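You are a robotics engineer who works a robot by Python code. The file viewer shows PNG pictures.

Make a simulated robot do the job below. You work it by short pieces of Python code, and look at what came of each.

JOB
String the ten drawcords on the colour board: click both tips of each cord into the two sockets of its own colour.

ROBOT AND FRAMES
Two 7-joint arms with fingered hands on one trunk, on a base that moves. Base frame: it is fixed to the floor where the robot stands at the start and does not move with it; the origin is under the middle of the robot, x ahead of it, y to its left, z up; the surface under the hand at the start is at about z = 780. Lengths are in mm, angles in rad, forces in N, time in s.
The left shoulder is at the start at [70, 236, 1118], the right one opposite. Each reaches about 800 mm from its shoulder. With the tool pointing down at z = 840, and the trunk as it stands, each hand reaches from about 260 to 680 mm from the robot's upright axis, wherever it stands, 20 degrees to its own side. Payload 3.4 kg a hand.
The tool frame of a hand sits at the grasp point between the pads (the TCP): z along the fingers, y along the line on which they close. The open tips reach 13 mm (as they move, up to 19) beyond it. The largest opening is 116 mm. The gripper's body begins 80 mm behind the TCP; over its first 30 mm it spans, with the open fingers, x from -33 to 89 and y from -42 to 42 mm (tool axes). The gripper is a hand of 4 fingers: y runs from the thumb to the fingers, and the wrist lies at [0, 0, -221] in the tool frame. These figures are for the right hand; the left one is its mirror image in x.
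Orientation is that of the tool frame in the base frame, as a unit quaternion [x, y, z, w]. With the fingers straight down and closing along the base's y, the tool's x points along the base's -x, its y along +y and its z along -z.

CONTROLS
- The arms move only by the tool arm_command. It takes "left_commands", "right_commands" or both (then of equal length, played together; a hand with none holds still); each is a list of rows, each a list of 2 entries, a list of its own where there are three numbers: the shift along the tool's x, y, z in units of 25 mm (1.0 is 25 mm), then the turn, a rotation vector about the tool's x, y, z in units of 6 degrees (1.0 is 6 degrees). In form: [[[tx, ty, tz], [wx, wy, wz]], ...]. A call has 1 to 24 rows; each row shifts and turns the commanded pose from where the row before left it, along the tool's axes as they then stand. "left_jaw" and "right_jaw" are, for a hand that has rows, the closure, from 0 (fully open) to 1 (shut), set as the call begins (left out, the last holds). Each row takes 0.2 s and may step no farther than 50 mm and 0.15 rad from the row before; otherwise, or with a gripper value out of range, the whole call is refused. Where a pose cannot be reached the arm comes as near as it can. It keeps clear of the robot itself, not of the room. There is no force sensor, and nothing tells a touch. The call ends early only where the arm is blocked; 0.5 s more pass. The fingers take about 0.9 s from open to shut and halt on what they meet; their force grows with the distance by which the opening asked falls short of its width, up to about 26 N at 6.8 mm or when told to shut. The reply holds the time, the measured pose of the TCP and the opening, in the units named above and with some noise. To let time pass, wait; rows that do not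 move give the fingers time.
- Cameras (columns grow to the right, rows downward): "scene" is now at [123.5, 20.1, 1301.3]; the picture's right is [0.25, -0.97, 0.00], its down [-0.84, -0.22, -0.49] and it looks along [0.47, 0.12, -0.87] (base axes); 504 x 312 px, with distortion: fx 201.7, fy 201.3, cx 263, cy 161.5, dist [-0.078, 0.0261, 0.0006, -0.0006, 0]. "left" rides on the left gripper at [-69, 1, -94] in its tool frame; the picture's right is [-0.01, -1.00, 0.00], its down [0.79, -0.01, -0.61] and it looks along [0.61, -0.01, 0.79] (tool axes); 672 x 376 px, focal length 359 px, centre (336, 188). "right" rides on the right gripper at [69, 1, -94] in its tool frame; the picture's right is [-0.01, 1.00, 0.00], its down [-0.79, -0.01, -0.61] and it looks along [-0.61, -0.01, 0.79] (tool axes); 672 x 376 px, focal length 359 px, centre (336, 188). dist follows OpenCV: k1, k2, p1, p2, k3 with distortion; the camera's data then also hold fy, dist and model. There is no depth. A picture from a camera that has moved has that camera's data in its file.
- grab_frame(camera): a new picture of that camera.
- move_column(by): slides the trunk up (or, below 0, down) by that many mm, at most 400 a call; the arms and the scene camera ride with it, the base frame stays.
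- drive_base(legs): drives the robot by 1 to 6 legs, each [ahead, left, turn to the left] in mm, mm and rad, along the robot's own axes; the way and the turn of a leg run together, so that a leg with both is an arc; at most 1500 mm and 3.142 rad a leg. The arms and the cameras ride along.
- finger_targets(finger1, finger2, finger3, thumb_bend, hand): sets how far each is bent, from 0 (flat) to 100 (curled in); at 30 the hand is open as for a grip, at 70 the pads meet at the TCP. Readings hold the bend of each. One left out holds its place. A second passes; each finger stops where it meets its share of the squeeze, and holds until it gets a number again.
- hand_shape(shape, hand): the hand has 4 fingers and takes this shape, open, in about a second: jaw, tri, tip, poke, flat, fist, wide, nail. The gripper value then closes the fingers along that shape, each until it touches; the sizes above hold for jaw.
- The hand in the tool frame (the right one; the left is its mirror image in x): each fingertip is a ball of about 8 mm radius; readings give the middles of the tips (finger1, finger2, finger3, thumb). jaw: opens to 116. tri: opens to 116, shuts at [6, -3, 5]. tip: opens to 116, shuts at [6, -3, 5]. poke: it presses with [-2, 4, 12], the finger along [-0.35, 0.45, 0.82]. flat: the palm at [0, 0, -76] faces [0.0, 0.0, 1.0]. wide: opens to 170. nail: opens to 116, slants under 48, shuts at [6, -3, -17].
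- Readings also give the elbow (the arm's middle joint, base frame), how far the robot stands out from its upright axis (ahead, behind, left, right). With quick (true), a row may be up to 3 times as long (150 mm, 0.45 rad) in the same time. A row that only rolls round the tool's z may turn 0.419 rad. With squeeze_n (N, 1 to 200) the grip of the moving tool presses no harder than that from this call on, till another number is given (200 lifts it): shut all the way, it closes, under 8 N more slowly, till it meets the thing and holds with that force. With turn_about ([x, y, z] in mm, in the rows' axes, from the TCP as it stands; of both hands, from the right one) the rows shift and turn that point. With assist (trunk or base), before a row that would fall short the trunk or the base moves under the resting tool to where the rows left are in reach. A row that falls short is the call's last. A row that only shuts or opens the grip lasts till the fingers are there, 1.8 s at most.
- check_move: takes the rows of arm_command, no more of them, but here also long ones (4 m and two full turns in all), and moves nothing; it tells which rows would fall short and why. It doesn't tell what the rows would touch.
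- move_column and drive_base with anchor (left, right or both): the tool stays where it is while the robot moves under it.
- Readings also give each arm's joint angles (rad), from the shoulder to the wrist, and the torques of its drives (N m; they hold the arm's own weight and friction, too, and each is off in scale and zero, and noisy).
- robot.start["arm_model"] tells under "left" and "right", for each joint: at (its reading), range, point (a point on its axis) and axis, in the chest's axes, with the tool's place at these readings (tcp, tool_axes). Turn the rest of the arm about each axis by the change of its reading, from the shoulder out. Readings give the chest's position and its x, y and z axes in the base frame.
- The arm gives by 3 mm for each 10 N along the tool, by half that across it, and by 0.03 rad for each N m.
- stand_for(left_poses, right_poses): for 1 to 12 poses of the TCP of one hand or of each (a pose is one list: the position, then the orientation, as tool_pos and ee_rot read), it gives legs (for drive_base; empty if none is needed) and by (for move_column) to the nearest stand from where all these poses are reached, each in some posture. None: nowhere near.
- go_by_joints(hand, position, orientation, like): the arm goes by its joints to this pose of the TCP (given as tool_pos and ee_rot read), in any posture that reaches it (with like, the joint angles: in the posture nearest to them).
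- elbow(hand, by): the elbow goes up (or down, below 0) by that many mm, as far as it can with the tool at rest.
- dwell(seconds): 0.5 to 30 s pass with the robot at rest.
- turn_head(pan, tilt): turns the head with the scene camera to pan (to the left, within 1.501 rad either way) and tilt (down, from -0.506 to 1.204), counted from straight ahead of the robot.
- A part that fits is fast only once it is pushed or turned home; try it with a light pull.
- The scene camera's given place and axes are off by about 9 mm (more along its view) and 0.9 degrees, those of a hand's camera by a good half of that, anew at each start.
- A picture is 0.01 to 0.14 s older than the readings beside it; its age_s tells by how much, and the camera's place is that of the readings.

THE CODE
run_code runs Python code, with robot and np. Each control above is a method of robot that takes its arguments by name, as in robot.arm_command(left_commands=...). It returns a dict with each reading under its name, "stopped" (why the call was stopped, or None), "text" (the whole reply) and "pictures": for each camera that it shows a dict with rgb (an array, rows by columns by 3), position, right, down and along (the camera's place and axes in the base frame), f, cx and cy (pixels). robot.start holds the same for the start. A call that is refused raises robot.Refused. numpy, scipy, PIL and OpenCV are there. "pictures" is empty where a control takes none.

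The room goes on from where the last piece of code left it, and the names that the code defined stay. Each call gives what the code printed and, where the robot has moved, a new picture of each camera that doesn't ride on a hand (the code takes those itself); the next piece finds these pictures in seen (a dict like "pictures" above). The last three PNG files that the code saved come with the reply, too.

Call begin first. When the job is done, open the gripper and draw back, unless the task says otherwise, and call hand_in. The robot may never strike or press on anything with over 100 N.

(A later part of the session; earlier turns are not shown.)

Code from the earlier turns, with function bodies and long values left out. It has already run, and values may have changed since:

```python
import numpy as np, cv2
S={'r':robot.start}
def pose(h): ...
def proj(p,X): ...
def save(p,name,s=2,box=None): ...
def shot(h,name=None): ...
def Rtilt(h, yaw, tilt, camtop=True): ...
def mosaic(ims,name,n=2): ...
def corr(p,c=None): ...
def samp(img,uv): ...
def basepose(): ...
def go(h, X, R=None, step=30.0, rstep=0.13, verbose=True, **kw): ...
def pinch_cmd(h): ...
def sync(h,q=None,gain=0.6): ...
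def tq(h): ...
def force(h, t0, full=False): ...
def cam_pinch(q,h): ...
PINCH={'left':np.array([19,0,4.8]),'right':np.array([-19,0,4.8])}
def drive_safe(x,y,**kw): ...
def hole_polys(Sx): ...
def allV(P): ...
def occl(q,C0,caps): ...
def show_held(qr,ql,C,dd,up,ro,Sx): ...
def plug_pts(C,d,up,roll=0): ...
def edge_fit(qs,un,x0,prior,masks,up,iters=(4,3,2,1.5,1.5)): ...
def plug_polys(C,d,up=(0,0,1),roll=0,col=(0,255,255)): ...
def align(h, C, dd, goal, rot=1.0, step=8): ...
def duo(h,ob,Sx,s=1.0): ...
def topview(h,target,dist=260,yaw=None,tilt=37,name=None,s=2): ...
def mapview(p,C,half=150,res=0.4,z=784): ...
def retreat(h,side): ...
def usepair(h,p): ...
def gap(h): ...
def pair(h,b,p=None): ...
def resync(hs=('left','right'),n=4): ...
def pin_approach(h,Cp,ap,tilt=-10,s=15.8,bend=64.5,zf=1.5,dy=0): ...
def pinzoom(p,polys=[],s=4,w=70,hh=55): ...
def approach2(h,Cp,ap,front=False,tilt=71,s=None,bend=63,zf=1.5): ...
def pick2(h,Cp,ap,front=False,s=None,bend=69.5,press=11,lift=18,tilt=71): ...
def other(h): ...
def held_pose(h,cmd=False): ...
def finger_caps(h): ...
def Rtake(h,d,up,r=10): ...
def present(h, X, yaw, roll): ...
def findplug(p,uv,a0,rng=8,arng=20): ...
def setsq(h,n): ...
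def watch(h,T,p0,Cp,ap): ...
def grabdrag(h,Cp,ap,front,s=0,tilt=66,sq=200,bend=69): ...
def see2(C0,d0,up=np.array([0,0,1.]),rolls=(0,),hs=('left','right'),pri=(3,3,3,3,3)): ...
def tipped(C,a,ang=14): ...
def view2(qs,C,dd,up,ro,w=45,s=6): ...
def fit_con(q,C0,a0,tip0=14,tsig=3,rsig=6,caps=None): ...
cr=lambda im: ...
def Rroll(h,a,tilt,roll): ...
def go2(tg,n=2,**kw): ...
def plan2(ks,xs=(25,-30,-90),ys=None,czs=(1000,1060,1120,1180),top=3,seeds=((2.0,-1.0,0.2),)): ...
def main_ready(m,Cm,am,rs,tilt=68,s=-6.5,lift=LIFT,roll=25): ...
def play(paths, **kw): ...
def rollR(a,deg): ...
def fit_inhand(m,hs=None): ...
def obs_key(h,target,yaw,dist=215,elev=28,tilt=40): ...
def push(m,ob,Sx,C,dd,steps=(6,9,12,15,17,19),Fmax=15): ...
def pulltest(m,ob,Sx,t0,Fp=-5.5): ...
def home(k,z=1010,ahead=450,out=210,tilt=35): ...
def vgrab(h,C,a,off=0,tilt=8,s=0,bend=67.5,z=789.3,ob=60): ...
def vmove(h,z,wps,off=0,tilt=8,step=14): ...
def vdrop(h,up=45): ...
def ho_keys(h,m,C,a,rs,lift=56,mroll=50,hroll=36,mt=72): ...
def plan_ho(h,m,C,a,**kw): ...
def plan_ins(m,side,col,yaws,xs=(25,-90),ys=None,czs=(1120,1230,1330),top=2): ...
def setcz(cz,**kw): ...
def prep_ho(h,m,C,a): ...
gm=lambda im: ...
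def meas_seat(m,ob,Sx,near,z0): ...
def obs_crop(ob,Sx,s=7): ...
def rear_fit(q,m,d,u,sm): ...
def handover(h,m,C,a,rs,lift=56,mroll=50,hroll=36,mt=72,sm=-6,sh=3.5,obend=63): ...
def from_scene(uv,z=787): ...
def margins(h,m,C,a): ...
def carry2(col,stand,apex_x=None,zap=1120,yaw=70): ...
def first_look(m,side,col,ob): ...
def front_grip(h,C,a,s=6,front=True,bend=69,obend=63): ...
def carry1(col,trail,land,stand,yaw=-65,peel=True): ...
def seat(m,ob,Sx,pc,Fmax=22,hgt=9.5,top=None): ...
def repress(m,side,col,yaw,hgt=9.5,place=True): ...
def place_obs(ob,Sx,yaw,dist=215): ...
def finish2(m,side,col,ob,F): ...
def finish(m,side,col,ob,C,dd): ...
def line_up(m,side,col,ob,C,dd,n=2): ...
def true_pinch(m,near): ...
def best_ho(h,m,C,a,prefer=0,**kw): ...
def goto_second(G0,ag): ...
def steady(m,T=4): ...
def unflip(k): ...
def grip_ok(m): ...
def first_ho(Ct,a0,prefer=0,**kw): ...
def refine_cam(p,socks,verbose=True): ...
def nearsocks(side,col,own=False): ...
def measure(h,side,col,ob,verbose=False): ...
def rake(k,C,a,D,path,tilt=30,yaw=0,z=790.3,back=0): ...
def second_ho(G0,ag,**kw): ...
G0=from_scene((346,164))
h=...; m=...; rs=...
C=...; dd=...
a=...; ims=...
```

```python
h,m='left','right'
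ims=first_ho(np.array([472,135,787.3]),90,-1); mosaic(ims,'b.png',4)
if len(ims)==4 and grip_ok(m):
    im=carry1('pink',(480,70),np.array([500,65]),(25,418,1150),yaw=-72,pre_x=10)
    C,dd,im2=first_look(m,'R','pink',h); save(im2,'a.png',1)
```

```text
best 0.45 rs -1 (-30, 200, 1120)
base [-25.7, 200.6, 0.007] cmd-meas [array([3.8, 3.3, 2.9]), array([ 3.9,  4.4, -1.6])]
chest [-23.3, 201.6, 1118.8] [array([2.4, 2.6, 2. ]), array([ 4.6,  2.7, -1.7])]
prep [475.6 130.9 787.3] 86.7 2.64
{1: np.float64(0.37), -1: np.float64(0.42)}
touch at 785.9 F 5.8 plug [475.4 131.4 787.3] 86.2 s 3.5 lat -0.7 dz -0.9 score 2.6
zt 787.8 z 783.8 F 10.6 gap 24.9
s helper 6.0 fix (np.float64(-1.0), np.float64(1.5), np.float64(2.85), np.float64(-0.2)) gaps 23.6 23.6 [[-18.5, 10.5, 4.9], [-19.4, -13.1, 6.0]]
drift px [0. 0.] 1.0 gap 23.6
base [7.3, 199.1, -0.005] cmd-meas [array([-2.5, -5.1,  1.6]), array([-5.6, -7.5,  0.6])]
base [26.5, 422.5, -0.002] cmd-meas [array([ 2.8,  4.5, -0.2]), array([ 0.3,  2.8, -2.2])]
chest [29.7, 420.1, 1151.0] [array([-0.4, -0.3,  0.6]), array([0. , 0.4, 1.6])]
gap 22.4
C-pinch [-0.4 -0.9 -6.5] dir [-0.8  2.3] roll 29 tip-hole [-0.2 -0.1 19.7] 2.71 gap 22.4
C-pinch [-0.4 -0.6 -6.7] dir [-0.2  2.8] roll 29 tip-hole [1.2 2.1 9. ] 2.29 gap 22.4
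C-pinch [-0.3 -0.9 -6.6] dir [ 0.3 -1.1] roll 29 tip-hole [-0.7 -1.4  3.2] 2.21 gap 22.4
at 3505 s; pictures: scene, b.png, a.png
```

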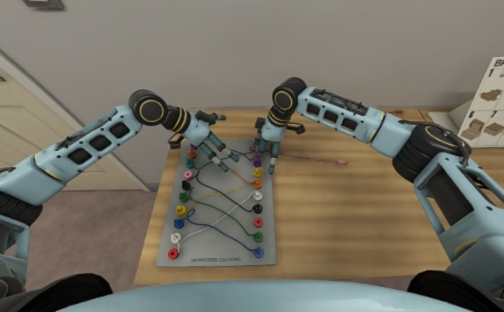

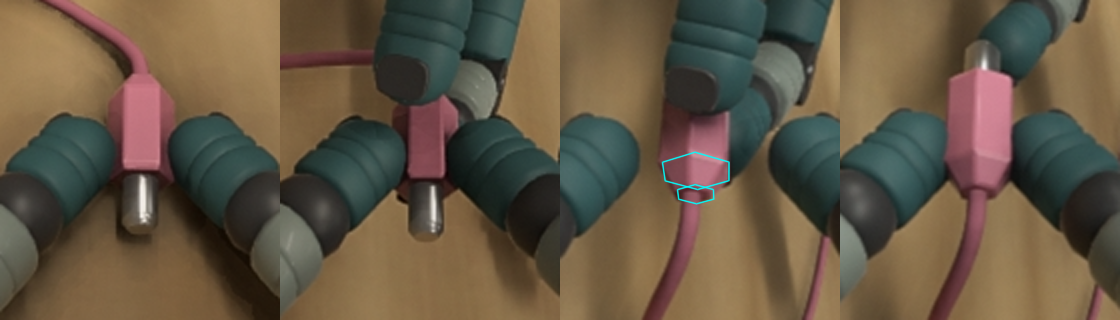

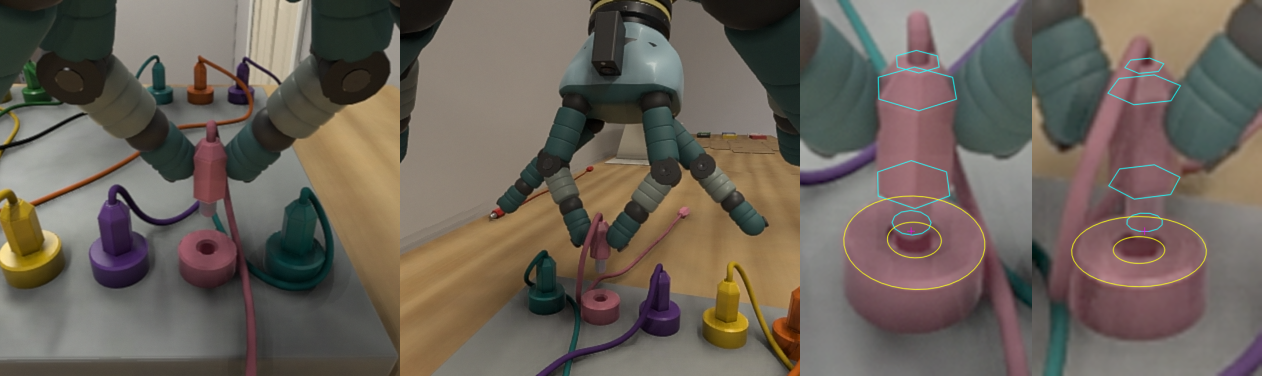

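```python
G0=from_scene((343,162)); print(G0)
ims=finish(m,'R','pink',h,C,dd); mosaic(ims,'a.png',4)
if len(ims)==4:
    retreat('right','R'); home('left'); home('right')
    h,m='right','left'; C,a,im,rs=second_ho(G0,-99); save(im,'b.png',1)
    r2=plan_ins('left','L','pink',(72,),top=2)
```

```text
[505.8 159.2 787. ]
[(6, [-0.5, -0.2, 3.4]), (10, [-1.0, -0.6, 8.3]), (13, [-0.2, 0.6, 6.3])] gap 22.4
after push C-S [ 0.1  1.3 12.3] dir [-0.2  7.8] 2.1 pinch-S [-0.4  0.2 18.5]
seat [(5, 5.3, 14.7), (9, 11.7, 11.8), (12, 19.8, 13.0), (15, 21.5, 12.4), (17, 24.1, 12.6)]
best 0.46 rs 1 (25, 80, 1120)
base [24.7, 84.0, 0.007] cmd-meas [array([-2. ,  6. ,  0.9]), array([-0.8,  5.1, -1.1])]
chest [28.0, 78.6, 1119.1] [array([-2.2,  6.6, -1.6]), array([-0.2,  2.5, -1.5])]
prep [515.5 147.4 787.3] -100.1 2.74
{1: np.float64(0.4), -1: np.float64(0.15)}
yaw 72
  0.76 base(-90,600) cz 1120 {'left': [1.3, 0.5, -1.5, 1.3, 1.6, -1.2, -2.4], 'right': [1.3, 0.8, -1.4, 1.7, 1.6, -1.0, -2.0]}
  0.59 base(25,420) cz 1120 {'left': [1.1, 1.2, -1.4, 1.9, 1.7, -1.2, -2.5], 'right': [1.4, 0.3, -1.6, 1.9, 1.2, -0.9, -1.2]}
at 3546 s; pictures: scene, a.png, b.png
```

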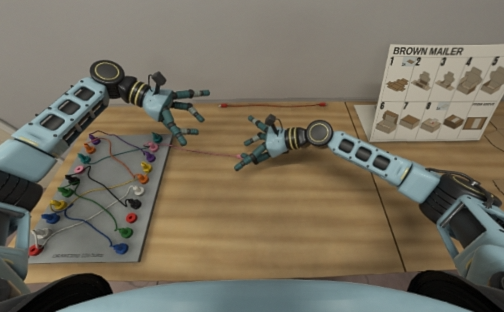

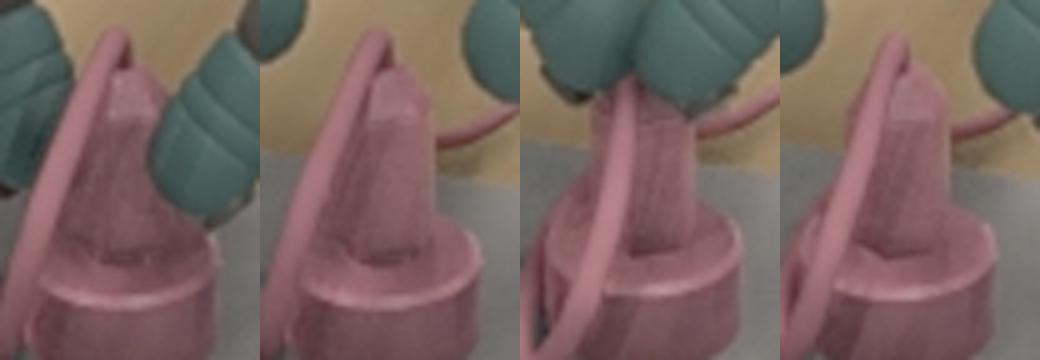

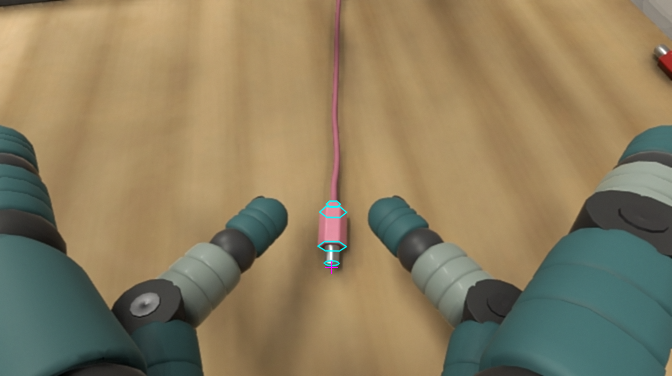

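```python
ims=handover(h,m,C,a,rs); mosaic(ims,'b.png',4)
if len(ims)==4 and grip_ok(m):
    im=carry2('pink',(22,418,1160),apex_x=535,yaw=75)
    C,dd,im2=first_look(m,'L','pink',h); save(im2,'a.png',1)
```

```text
touch at 785.0 F 4.2 plug [516.3 146.9 787.3] -100.2 s 3.4 lat -0.6 dz -0.1 score 2.61
zt 786.4 z 782.7 F 10.7 gap 25.2
s helper 4.2 fix (np.float64(2.5), np.float64(2.0), np.float64(2.91), np.float64(0.4)) gaps 23.1 23.1 [[19.6, 10.5, 5.5], [19.2, -12.6, 6.0]]
drift px [0. 0.] 1.0 gap 23.1
chest [29.0, 79.5, 1228.1] [array([ 2.2, -0.7,  1.8]), array([-1.6,  1.4, -1.9])]
base [25.6, 416.8, -0.006] cmd-meas [array([ 1.7, -7.2, -1.7]), array([ -2. , -11.5,  -1.4])]
chest [27.2, 415.8, 1164.2] [array([ 2.9, -1.9,  0. ]), array([ 1.7, -0.9, -0.5])]
gap 22.5
C-pinch [-0.3  0.3 -5.3] dir [-1.2  0.7] roll 34 tip-hole [ 1.6 -0.  18.2] 3.14 gap 22.5
C-pinch [-0.2  0.1 -5.3] dir [-0.4 -0.7] roll 33 tip-hole [-0.2 -0.2  9.6] 2.86 gap 22.5
C-pinch [-0.4  1.3 -4.9] dir [-0.1 -2.3] roll 31 tip-hole [-0.   0.3  3.1] 2.59 gap 22.5
at 3631 s; pictures: scene, b.png, a.png
```

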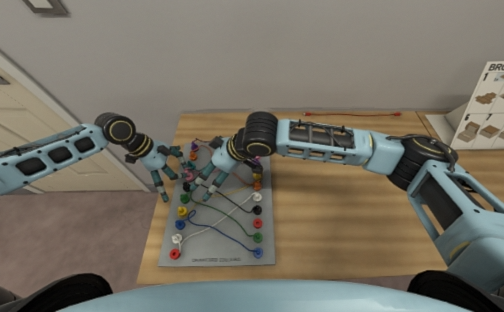

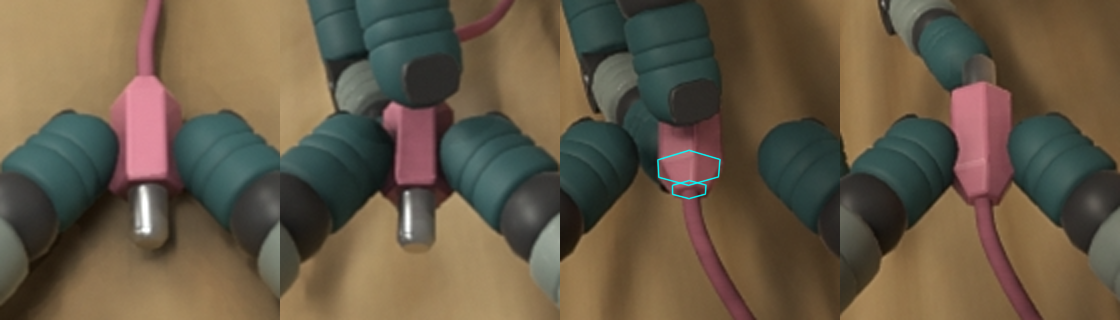

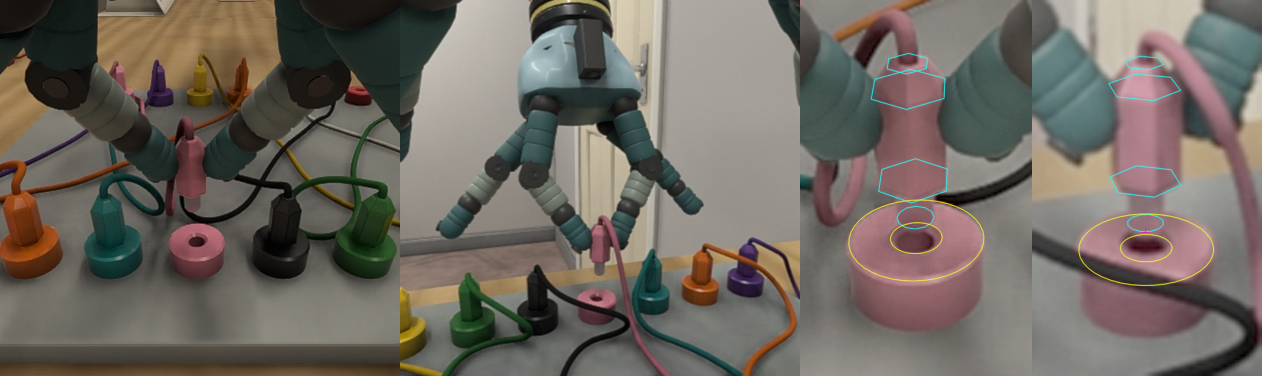

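```python
ims=finish(m,'L','pink',h,C,dd); mosaic(ims,'a.png',4)
if len(ims)==4:
    retreat(m,'L'); home('right'); home('left'); setcz(1060); resync(); k='right'
    Rr=Rtilt(k,10,58); go(k,[640,175,900],Rtilt(k,30,45),verbose=False); pair(k,70); go(k,[715,175,830],Rr,step=15)
    p=shot(k); q=corr(p); sync(k,q,0.8); save(mapview(p,[720,175],90,0.3),'b.png',1)
```

```text
[(6, [-0.2, 0.6, 3.9]), (10, [-0.2, 1.6, 8.1]), (13, [-0.4, 0.8, 7.6])] gap 23.2
after push C-S [ 0.1  0.1 11.6] dir [0.7 1. ] 2.59 pinch-S [-0.8  0.5 18. ]
seat [(5, 6.7, 14.6), (9, 12.5, 13.0), (12, 18.1, 13.0), (15, 20.7, 12.2), (17, 25.4, 13.2)]
chest [27.5, 417.4, 1060.2] [array([-1.4, -1.4, -0.2]), array([-0.1, -0.1, -1.8])]
right pinch at [715.4 175.2 827.8] err [ 0.5  0.3 -2.3] rot [-1.6  6.7 -3.4] q [0.99, 0.85, -1.06, 1.56, 0.64, -0.74, 2.25]
at 3670 s; pictures: scene, a.png, b.png
```

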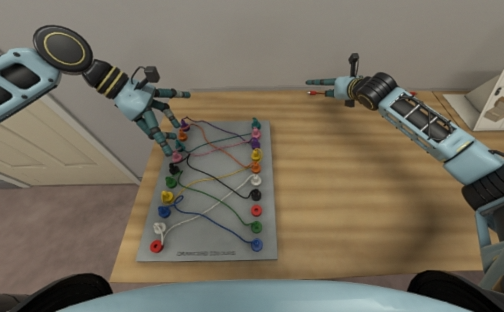

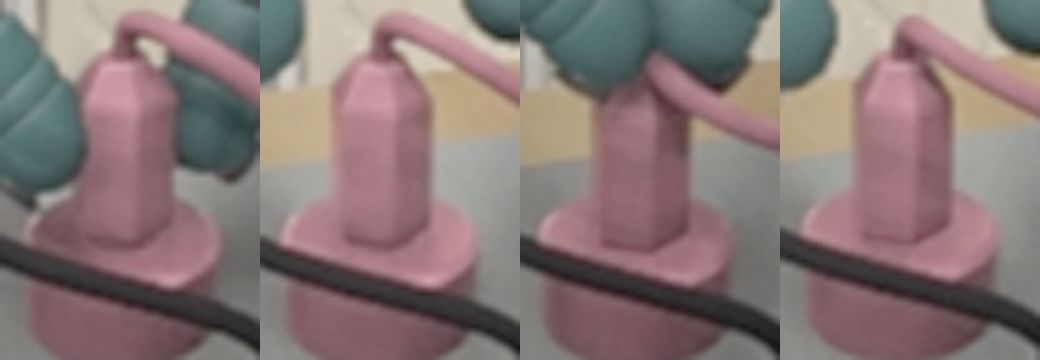

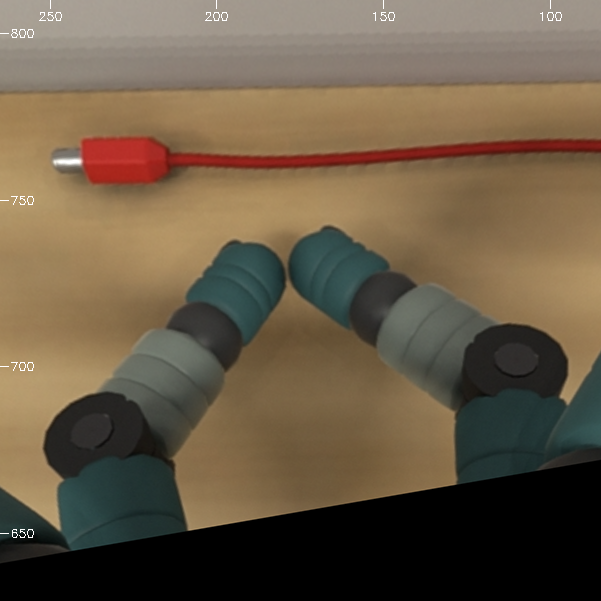

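```python
Rr=Rtilt(k,0,60); go(k,[735,178,812],Rr,step=10); p=shot(k); q=corr(p); off=pinch_cmd(k)-cam_pinch(q,k)
def red_x(q,y):
    xs=np.arange(745,778,0.25); v=samp(q['rgb'].astype(np.float32),proj(q,np.c_[xs,np.full(len(xs),y),np.full(len(xs),783.)])); r=v[:,0]/(v[:,1]+v[:,2]+10); w=np.maximum(r-1.2,0); return (xs*w).sum()/w.sum()
xr=red_x(q,178); print('cord x',xr,'off',off)
X=np.array([xr+1.5,178,800])+off*[1,1,0]; go(k,X,Rr,step=8,verbose=False); t0=tq(k)
for i in range(14):
    X[2]-=1.2 if i>2 else 2; go(k,X,Rr,verbose=False); F=force(k,t0,True)
    if F[2]>3.5 or F[0]<-4: break
print(X,F); ims=[shot(k)]
go(k,X+[-30,0,0],Rr,step=6,verbose=False); ims.append(shot(k)); print(force(k,t0,True))
mosaic([pinzoom(x,[],2,160,120) for x in ims],'a.png',2)
```

```text
right pinch at [734.6 178.  812.3] err [-0.4 -0.1  0.3] rot [ 4.5 -0.   0.3] q [0.96, 0.73, -1.04, 1.48, 0.35, -0.82, 2.5]
cord x 761.8609224217752 off [ 2.5 -0.7 -1.4]
[765.8 177.3 789.2] [-2.6 -0.7  4.1]
[1.8 0.3 3.7]
at 3678 s; pictures: scene, a.png
```

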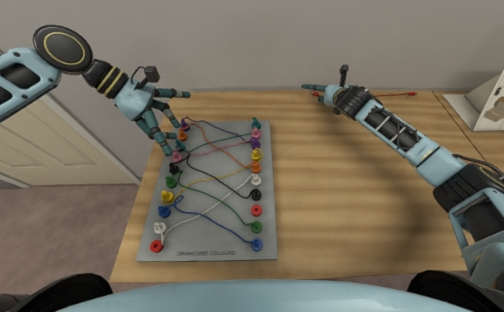

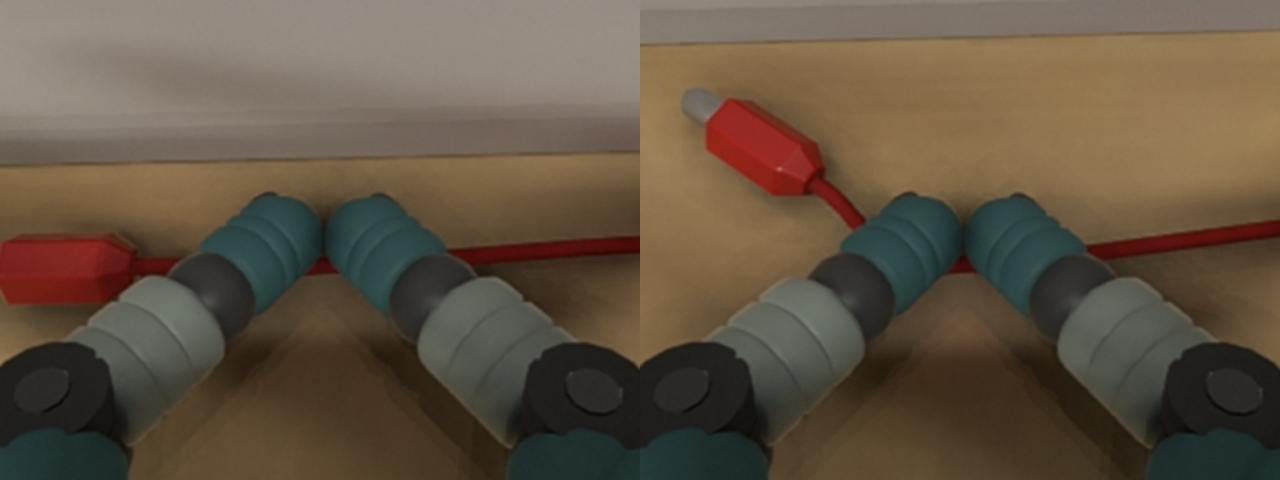

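```python
import inspect
k='right'
print(pinch_cmd(k), basepose(), S['r']['chest position'])
t0=tq(k)
go(k,[650,166,789.2],Rr,step=10)
i1=shot(k); print(force(k,t0,True), pose(k)[0]+pose(k)[1]@PINCH[k], S['r'][k+'_elbow'] if k+'_elbow' in S['r'] else '')
save(i1['rgb'],'a.png')
```

```text
[735.8 177.3 789.2] [ 25.6 416.7  -0. ] [26.3, 417.8, 1057.7]
right pinch at [650.  166.1 789.3] err [-0.   0.   0.1] rot [ 6.2 -0.   1.3] q [0.74, 0.96, -1.0, 1.85, 0.21, -0.88, 2.69]
[ 0.7 -0.  -0.9] [650.  166.1 789.3] [226.7, -25.4, 940.1]
at 3680 s; pictures: scene, a.png
```

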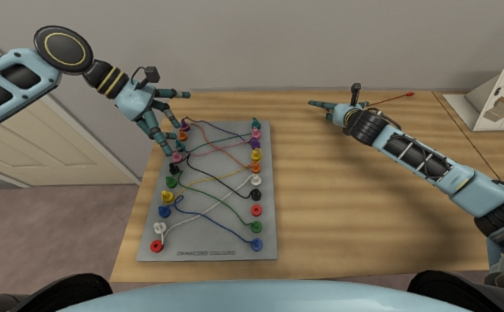

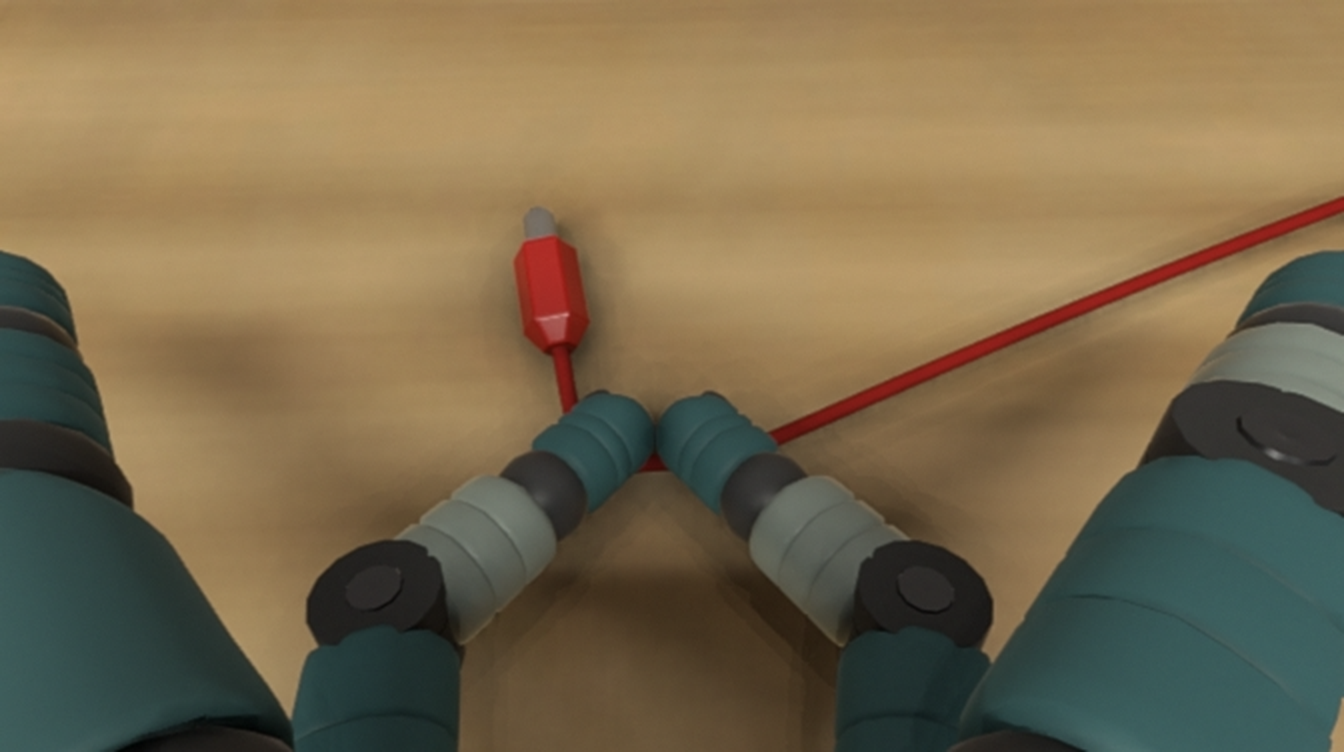

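```python
go(k,[520,150,789.3],Rr,step=10)
i1=shot(k)
go(k,[515,150,800],Rr,step=6,verbose=False); go(k,[505,150,850],Rr,verbose=False)
i2=shot(k)
save(np.vstack([i1['rgb'],i2['rgb']]),'a.png',1) if False else None
import PIL.Image as PI
PI.fromarray(np.vstack([i1['rgb'],i2['rgb']])).save('a.png')
```

```text
right pinch at [519.9 148.6 788.5] err [-0.1 -1.5 -0.8] rot [ 5.2 -2.8  3. ] q [0.42, 1.35, -0.93, 2.35, -0.0, -0.95, 3.02]
at 3685 s; pictures: scene, a.png
```

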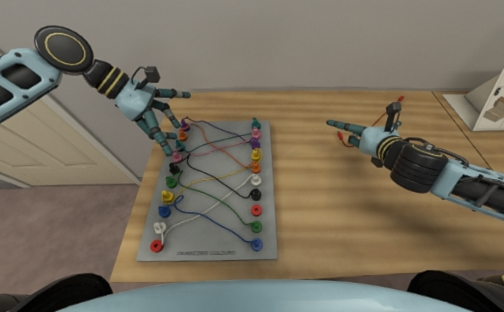

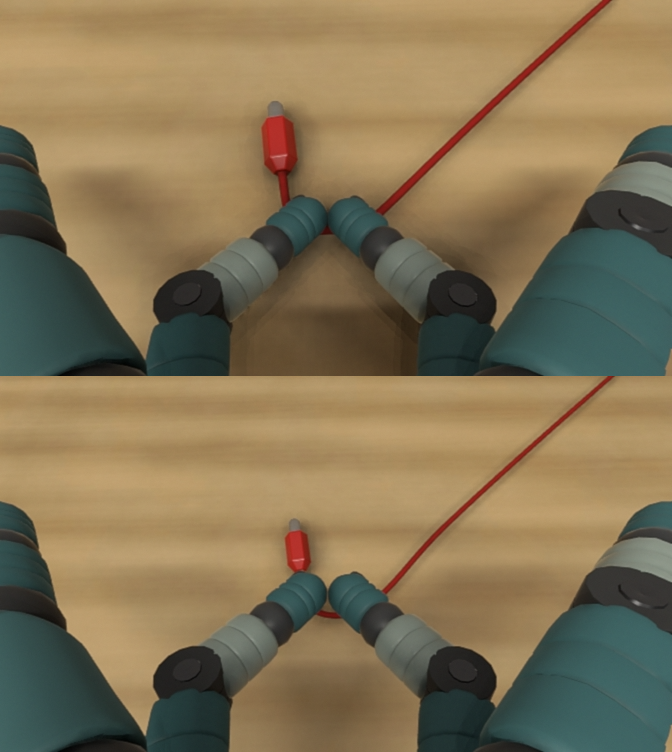

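```python
go(k,[505,150,930],Rr,verbose=False); pair(k,60); home(k)
drive_safe(20,290); resync()
p=topview('right',[570,110,784],250,70,37)
im=mapview(p,[590,80],200,0.5); PI.fromarray(im).save('a.png')
print(basepose())
```

```text
CHECK: right hand would fall short: row 1, 2, 3 (row 1: joint 4 at its end (1 is at the shoulder); short by 10.0 mm and 0.0 rad; the last pose is in reach with the trunk moved by -100.0 mm; with assist the robot looks for a place from which the rows are in reach)
Traceback (most recent call last):
  File "code202", line 1, in <module>
    go(k,[505,150,930],Rr,verbose=False); pair(k,60); home(k)
    ~~^^^^^^^^^^^^^^^^^^^^^^^^^^^^^^^^^^
  File "code25", line 51, in go
    return run_poses(h,poses,verbose=verbose,**kw)
  File "code25", line 34, in run_poses
    if 'every row is in reach' not in c['text']: print('CHECK:',c['text'].split('\n')[0]); raise RuntimeError('unreachable')
                                                                                           ^^^^^^^^^^^^^^^^^^^^^^^^^^^^^^^^^
RuntimeError: unreachable
at 3685 s; pictures: scene
```

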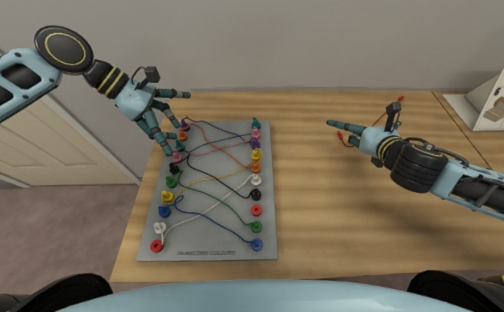

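```python
go(k,[540,150,900],Rtilt(k,15,45)); go(k,[520,170,960],Rtilt(k,50,35)); pair(k,60); home(k)
drive_safe(20,290); resync()
p=topview('right',[570,110,784],250,70,37)
im=mapview(p,[590,80],200,0.5); PI.fromarray(im).save('a.png')
print(basepose())
```

```text
right pinch at [540.5 150.3 898.1] err [ 0.4  0.3 -1.8] rot [ 3.2 -3.3  4.2] q [0.78, 1.35, -0.69, 2.22, 1.1, -1.07, 2.17]
right pinch at [520.9 169.5 959.2] err [ 0.8 -0.5 -0.7] rot [ 4.8 -4.5  5.7] q [1.02, 1.16, -0.61, 1.94, 1.64, -1.45, 1.38]
base [21.4, 291.7, 0.002] cmd-meas [array([0.6, 4.6, 0.8]), array([1.9, 5.1, 0.5])]
[ 21.4 291.7   0. ]
at 3694 s; pictures: scene, a.png
```

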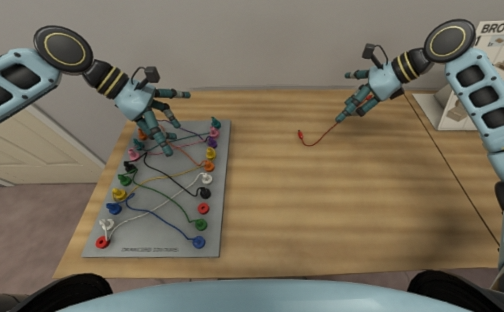

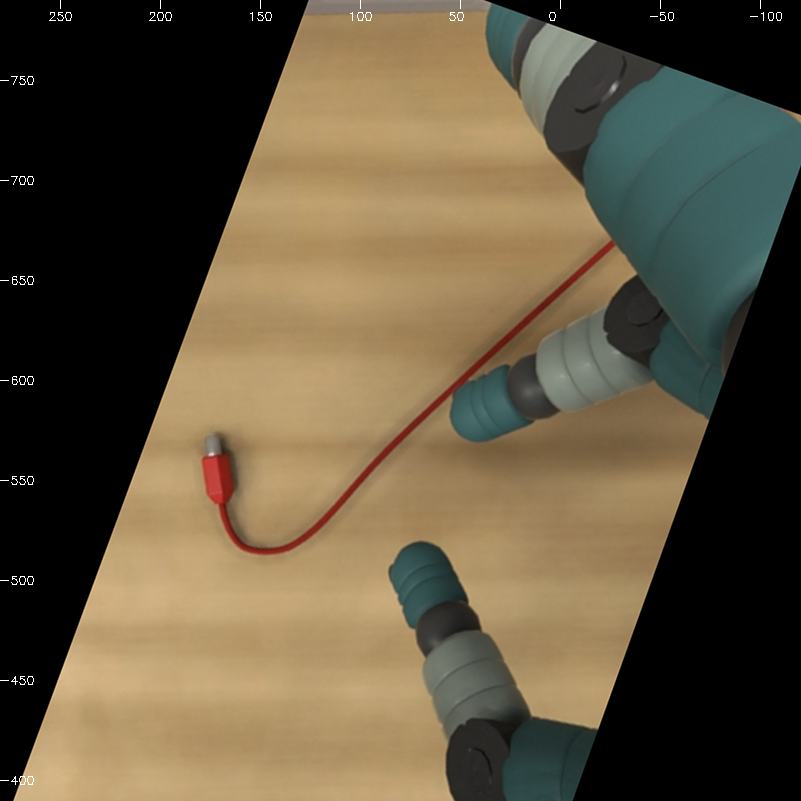

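```python
k='right'
X,a,pa=vgrab(k,np.array([553,172,787.]),6,off=0,tilt=10,s=0,z=790.3,bend=68.5)
pb=vmove(k,X[2],[(X[0]-4,X[1]+10,a+18)],tilt=10); print(gap(k))
mosaic([pinzoom(pa,[],3,70,80),pinzoom(pb,[],3,70,80)],'a.png',2)
```

```text
vgrab [551.4 171.2 787.3] 7.8 3.06 gap 24.0 z 789.9
24.5
at 3704 s; pictures: scene, a.png
```

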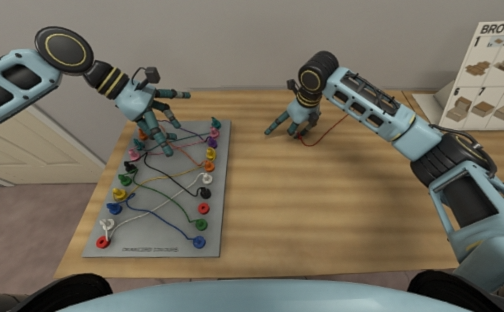

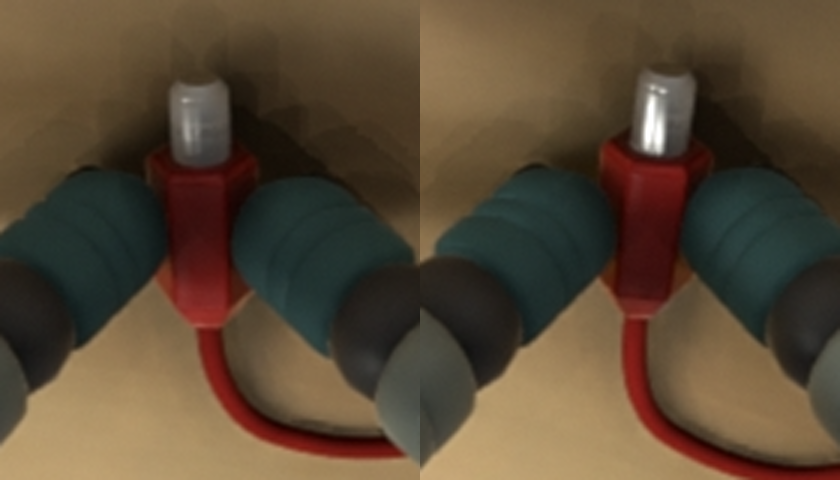

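```python
pb=vmove(k,X[2],[(525,205,60),(480,215,100),(440,205,115)],tilt=10); print(gap(k))
ims=[pinzoom(pb,[],3,70,80)]
if 21<gap(k)<28:
    pb=vmove(k,X[2],[(450,175,100),(462,160,90)],tilt=10); print(gap(k)); ims.append(pinzoom(pb,[],3,70,80))
    pd=vdrop(k); ims.append(pinzoom(pd,[],3,70,80)); home(k)
mosaic(ims,'a.png',3)
```

```text
21.3
21.0
at 3715 s; pictures: scene, a.png
```

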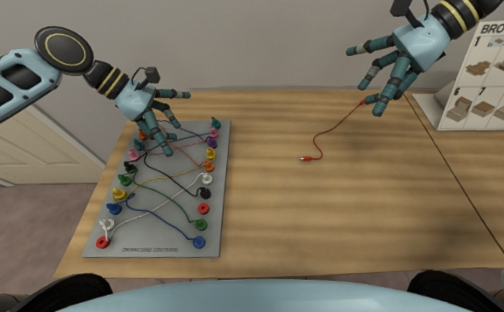

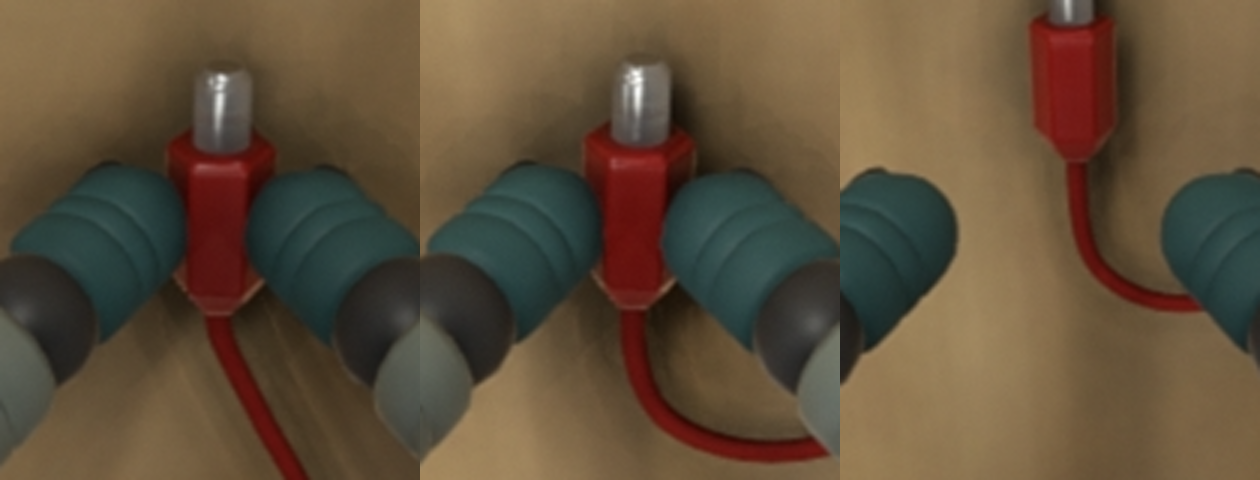

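```python
h,m='left','right'
ims=first_ho(np.array([462,162,787.3]),90,-1)
print(len(ims), grip_ok(m))
mosaic(ims,'a.png',4)
```

```text
best 0.45 rs -1 (-30, 220, 1120)
base [-31.9, 214.1, 0.005] cmd-meas [array([-2.5, -1.4, -0.3]), array([-1.9, -1.8, -1.6])]
chest [-27.9, 217.4, 1120.3] [array([-3.6, -2.4,  1.1]), array([-3.4, -1.8,  0.4])]
prep [465.2 163.3 787.3] 91.3 3.34
{1: np.float64(0.43), -1: np.float64(0.43)}
touch at 785.9 F 6.6 plug [464.4 163.  787.3] 91.0 s 3.7 lat 0.7 dz -0.6 score 3.08
zt 788.1 z 783.9 F 12.1 gap 26.4
s helper 4.1 fix (np.float64(-2.0), np.float64(0.5), np.float64(3.59), np.float64(-0.2)) gaps 24.2 23.3 [[-18.7, 10.1, 6.6], [-18.8, -13.2, 7.0]]
drift px [0. 0.] 1.0 gap 23.3
4 True
at 3757 s; pictures: scene, a.png
```

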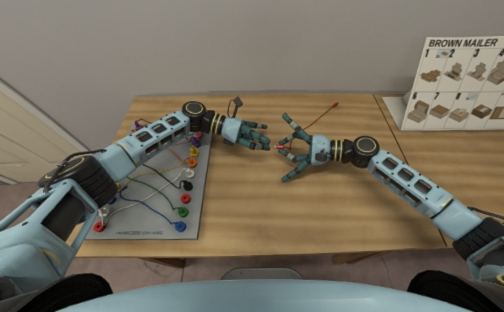

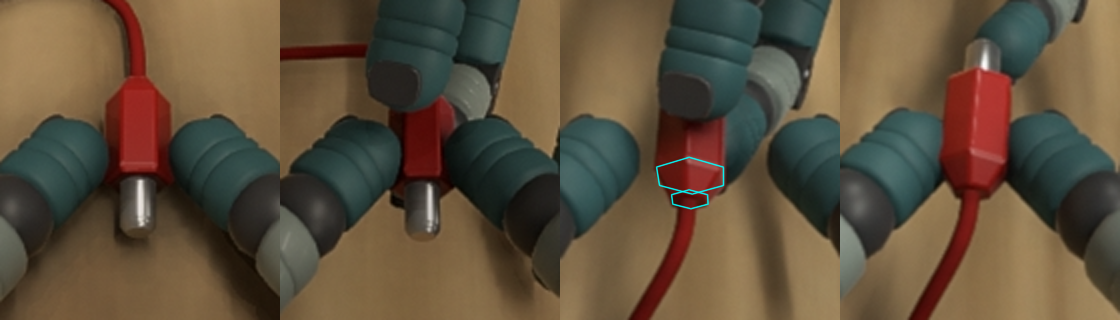

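```python
import dis,io,linecache
c=carry1.__code__; print(c.co_filename,c.co_firstlineno)
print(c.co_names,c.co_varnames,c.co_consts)
cands=[n for n,v in list(globals().items()) if isinstance(v,str) and 'def carry1' in v]
print(cands)
for n in cands: print(globals()[n])
print(from_scene((335,104)))
```

```text
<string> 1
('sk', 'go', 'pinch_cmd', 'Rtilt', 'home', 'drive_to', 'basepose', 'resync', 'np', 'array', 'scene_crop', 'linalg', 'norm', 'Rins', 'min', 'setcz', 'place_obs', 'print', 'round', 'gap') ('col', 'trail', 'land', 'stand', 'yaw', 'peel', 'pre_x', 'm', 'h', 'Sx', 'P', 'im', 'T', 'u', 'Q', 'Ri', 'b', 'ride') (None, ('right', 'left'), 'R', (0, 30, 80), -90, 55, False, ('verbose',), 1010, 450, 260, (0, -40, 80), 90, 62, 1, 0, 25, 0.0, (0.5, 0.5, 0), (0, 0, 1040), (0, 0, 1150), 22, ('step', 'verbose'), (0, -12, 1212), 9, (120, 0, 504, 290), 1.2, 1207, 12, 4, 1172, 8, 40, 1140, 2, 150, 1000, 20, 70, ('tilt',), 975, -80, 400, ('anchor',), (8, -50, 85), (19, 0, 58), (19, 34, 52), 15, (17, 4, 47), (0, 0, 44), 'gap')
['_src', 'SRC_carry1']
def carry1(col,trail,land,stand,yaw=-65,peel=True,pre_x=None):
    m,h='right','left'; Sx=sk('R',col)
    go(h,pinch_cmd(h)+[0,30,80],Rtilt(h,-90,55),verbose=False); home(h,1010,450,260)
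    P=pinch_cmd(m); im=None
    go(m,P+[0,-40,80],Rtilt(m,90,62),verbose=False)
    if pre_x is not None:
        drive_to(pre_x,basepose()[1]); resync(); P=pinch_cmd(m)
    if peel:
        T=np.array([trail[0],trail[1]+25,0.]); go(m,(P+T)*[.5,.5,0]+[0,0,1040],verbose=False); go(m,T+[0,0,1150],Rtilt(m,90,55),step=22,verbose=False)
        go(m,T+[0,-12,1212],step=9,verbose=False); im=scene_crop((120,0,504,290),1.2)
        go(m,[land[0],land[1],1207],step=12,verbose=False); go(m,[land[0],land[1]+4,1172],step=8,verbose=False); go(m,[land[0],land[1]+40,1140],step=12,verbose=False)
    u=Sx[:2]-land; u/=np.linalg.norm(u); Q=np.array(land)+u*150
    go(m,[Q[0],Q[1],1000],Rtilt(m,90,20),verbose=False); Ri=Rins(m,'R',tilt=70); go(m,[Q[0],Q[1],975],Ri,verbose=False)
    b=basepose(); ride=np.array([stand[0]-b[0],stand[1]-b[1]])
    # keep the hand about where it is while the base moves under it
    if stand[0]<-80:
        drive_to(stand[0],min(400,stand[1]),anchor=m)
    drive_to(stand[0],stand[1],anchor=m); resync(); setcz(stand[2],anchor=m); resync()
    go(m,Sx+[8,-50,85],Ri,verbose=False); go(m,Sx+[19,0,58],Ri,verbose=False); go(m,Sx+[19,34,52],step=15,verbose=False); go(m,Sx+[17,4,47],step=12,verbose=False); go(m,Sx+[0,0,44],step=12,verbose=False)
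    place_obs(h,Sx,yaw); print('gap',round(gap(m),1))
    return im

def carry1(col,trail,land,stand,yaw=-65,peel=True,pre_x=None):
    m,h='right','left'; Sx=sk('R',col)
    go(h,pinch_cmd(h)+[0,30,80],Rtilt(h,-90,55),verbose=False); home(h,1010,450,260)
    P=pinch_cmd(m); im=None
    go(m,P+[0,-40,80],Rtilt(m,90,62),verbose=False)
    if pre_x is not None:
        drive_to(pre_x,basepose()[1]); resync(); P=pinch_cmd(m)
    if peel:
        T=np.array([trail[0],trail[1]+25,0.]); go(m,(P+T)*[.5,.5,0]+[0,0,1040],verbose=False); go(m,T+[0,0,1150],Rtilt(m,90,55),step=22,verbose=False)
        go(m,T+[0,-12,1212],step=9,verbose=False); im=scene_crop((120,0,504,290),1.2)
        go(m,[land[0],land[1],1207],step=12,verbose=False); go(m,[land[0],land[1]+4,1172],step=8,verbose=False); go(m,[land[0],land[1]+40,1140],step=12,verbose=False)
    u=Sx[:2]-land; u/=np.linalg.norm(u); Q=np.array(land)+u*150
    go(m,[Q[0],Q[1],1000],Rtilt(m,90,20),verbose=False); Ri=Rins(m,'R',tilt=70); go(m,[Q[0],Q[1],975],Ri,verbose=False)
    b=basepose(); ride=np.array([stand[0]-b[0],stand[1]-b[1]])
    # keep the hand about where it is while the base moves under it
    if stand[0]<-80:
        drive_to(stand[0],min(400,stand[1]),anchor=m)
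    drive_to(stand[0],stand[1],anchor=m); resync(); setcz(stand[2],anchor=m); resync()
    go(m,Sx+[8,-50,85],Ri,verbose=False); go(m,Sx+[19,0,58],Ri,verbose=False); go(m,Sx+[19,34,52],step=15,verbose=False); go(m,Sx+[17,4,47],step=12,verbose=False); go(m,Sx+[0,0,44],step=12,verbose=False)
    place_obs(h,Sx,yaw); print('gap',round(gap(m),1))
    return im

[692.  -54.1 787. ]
at 3757 s; pictures: none, as the robot has not moved
```

```python
im=carry1('red',(400,0),np.array([380,70]),(-150,450,1210),yaw=-72,pre_x=-100)
C,dd,im2=first_look(m,'R','red',h)
PI.fromarray(np.ascontiguousarray(im)).save('b.png'); PI.fromarray(im2).save('a.png')
```

```text
base [-99.0, 216.9, -0.001] cmd-meas [array([1.9, 4.9, 0.6]), array([-0.8,  2.2, -0.5])]
base [-153.0, 401.6, 0.004] cmd-meas [array([-4.2,  2.2, -0.2]), array([ 0.3, -0. , -2.4])]
base [-145.3, 449.4, -0.001] cmd-meas [array([0.7, 0.2, 1. ]), array([-1. , -1.8, -1.2])]
chest [-142.9, 449.1, 1209.7] [array([ 1.1, -0.6,  0.3]), array([ 0.6, -0.1, -0.1])]
gap 23.3
C-pinch [ 0.1 -1.4 -4.7] dir [-4.2 -0.7] roll 33 tip-hole [ 0.6 -0.1 19.7] 3.27 gap 23.3
C-pinch [ 0.1 -1.8 -4.9] dir [0.3 6.2] roll 33 tip-hole [-0.5  1.4  9.2] 3.04 gap 23.3
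C-pinch [ 0.4 -2.1 -4.6] dir [-1.9 -0.1] roll 28 tip-hole [-0.  -1.   2.3] 2.95 gap 23.3
at 3814 s; pictures: scene, b.png, a.png
```

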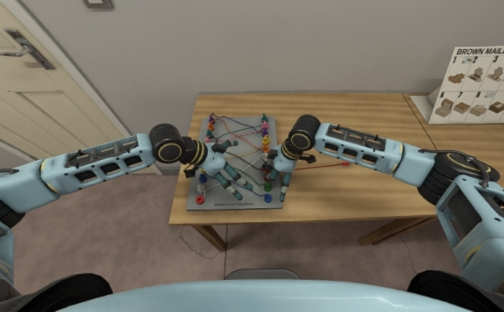

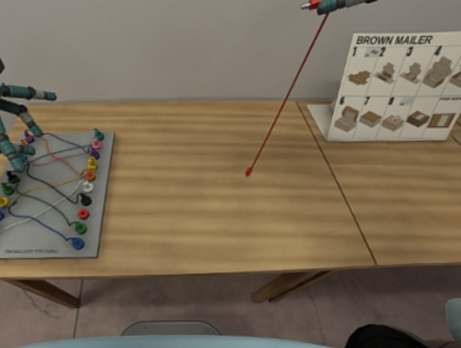

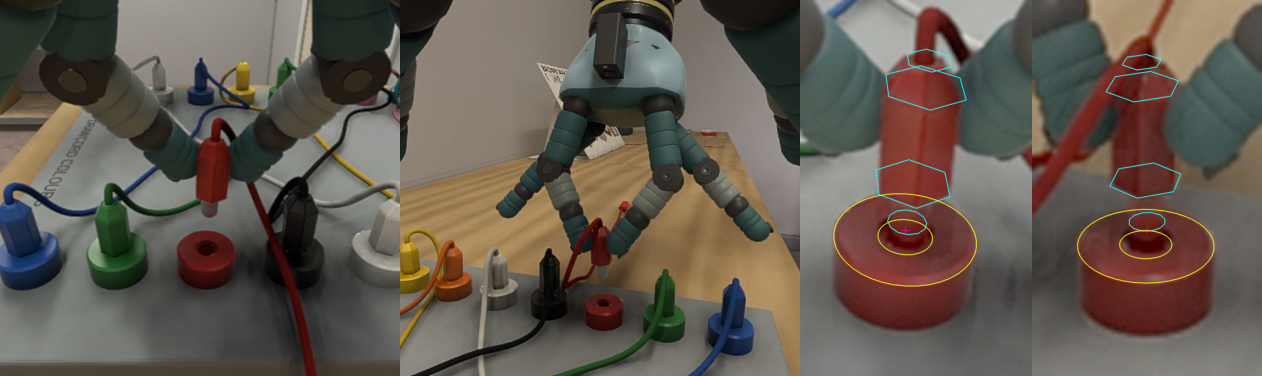

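```python
G0=from_scene((346,164)); print(G0)
ims=finish(m,'R','red',h,C,dd)
mosaic(ims,'a.png',4)
```

```text
[358.6 153.4 787. ]
[(6, [-0.5, -0.9, 4.8]), (10, [-0.6, -1.1, 8.0]), (13, [-1.0, -1.2, 8.8])] gap 22.5
after push C-S [ 0.7  0.5 12.2] dir [-0.1  0.2] 2.81 pinch-S [-0.7  1.6 17.9]
seat [(5, 6.1, 16.7), (9, 10.8, 15.4), (12, 13.9, 14.9), (15, 20.5, 14.9), (17, 22.6, 13.9)]
at 3826 s; pictures: scene, a.png
```

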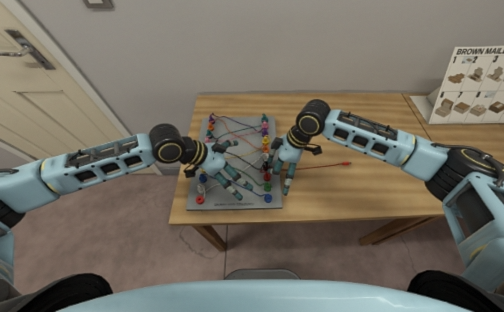

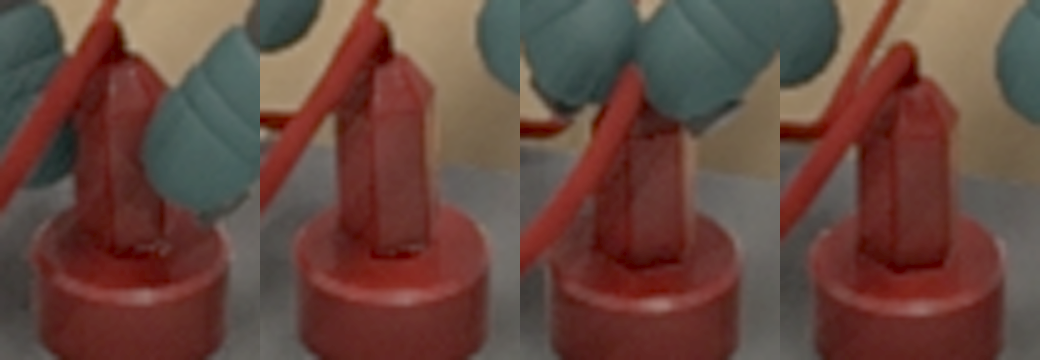

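```python
retreat('right','R'); home('left'); home('right')
h,m='right','left'
C,a,im,rs=second_ho(G0,-84,xs=(-30,-90,-150))
print(C,a,rs)
PI.fromarray(np.ascontiguousarray(im)).save('a.png')
```

```text
best 0.46 rs -1 (-30, 200, 1180)
base [-91.9, 204.8, -0.009] cmd-meas [array([-3.3, -0.8, -1.5]), array([-3.7, -1. ,  1.3])]
base [-31.9, 202.1, 0.006] cmd-meas [array([-4.9,  2.5, -2.2]), array([-3.9,  0.6,  1.2])]
chest [-26.0, 200.8, 1182.9] [array([-3.5,  1.9, -0.3]), array([-2.7,  1.5,  0.9])]
prep [370.8 136.1 787.3] -86.6 3.53
{1: np.float64(0.4), -1: np.float64(0.45)}
[370.8 136.1 787.3] -86.63111542926448 -1
at 3855 s; pictures: scene, a.png
```

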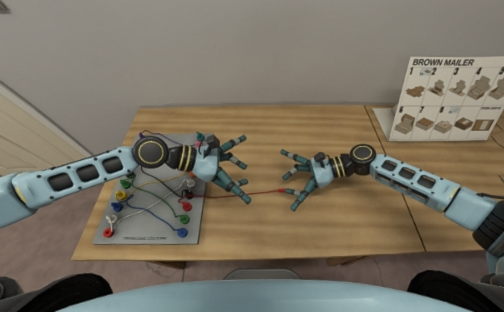

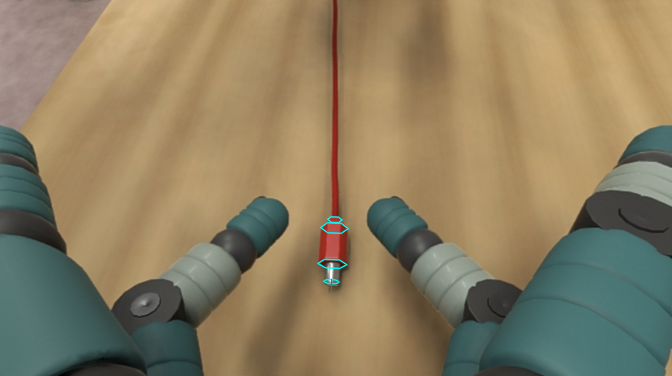

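```python
ims=handover(h,m,C,a,rs)
ok=len(ims)==4 and grip_ok(m); print(ok)
mosaic(ims,'a.png',4)
```

```text
touch at 786.8 F 5.9 plug [371.9 135.4 787.3] -86.4 s 4.1 lat -1.1 dz 0.6 score 3.27
zt 788.8 z 784.5 F 10.7 gap 24.1
s helper 3.4 fix (np.float64(-1.0), np.float64(1.0), np.float64(3.57), np.float64(-0.2)) gaps 23.9 23.9 [[19.0, 11.8, 6.7], [19.7, -12.1, 6.5]]
drift px [0. 0.] 1.0 gap 23.9
True
at 3882 s; pictures: scene, a.png
```

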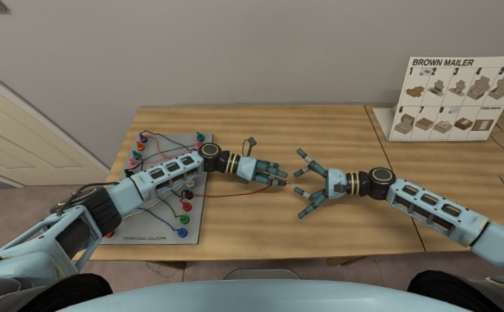

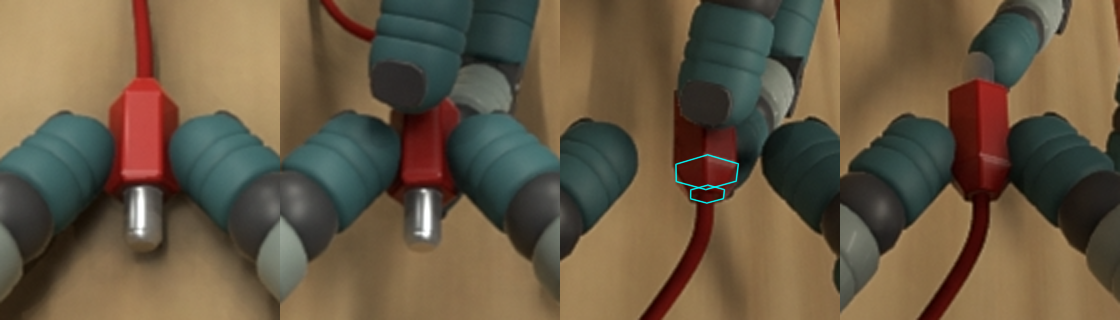

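```python
im=carry2('red',(-190,560,1230),apex_x=330,yaw=72)
C,dd,im2=first_look(m,'L','red',h)
PI.fromarray(np.ascontiguousarray(im)).save('b.png'); PI.fromarray(im2).save('a.png')
```

```text
chest [-27.1, 198.8, 1227.8] [array([-0.1,  0.4,  1.1]), array([ 3.1, -1.2,  1.3])]
base [-181.6, 400.0, -0.001] cmd-meas [array([-0.6, -3.1,  0.1]), array([ 6.8, -2.4, -0.6])]
base [-192.5, 565.5, 0.002] cmd-meas [array([-3.7, -7.9, -1.3]), array([ 3.7,  0.9, -1.1])]
gap 23.1
C-pinch [-0.5  0.6 -5.2] dir [-0.1 -3.1] roll 26 tip-hole [ 0.4 -0.  20. ] 3.43 gap 23.1
C-pinch [-0.7  1.3 -4.9] dir [-0.1 -0.9] roll 26 tip-hole [-0.  -1.2  7.6] 3.3 gap 23.1
C-pinch [-0.6  1.4 -4.8] dir [-0.8 -2. ] roll 26 tip-hole [-0.4  0.2  4.4] 3.21 gap 23.1
at 3937 s; pictures: scene, b.png, a.png
```

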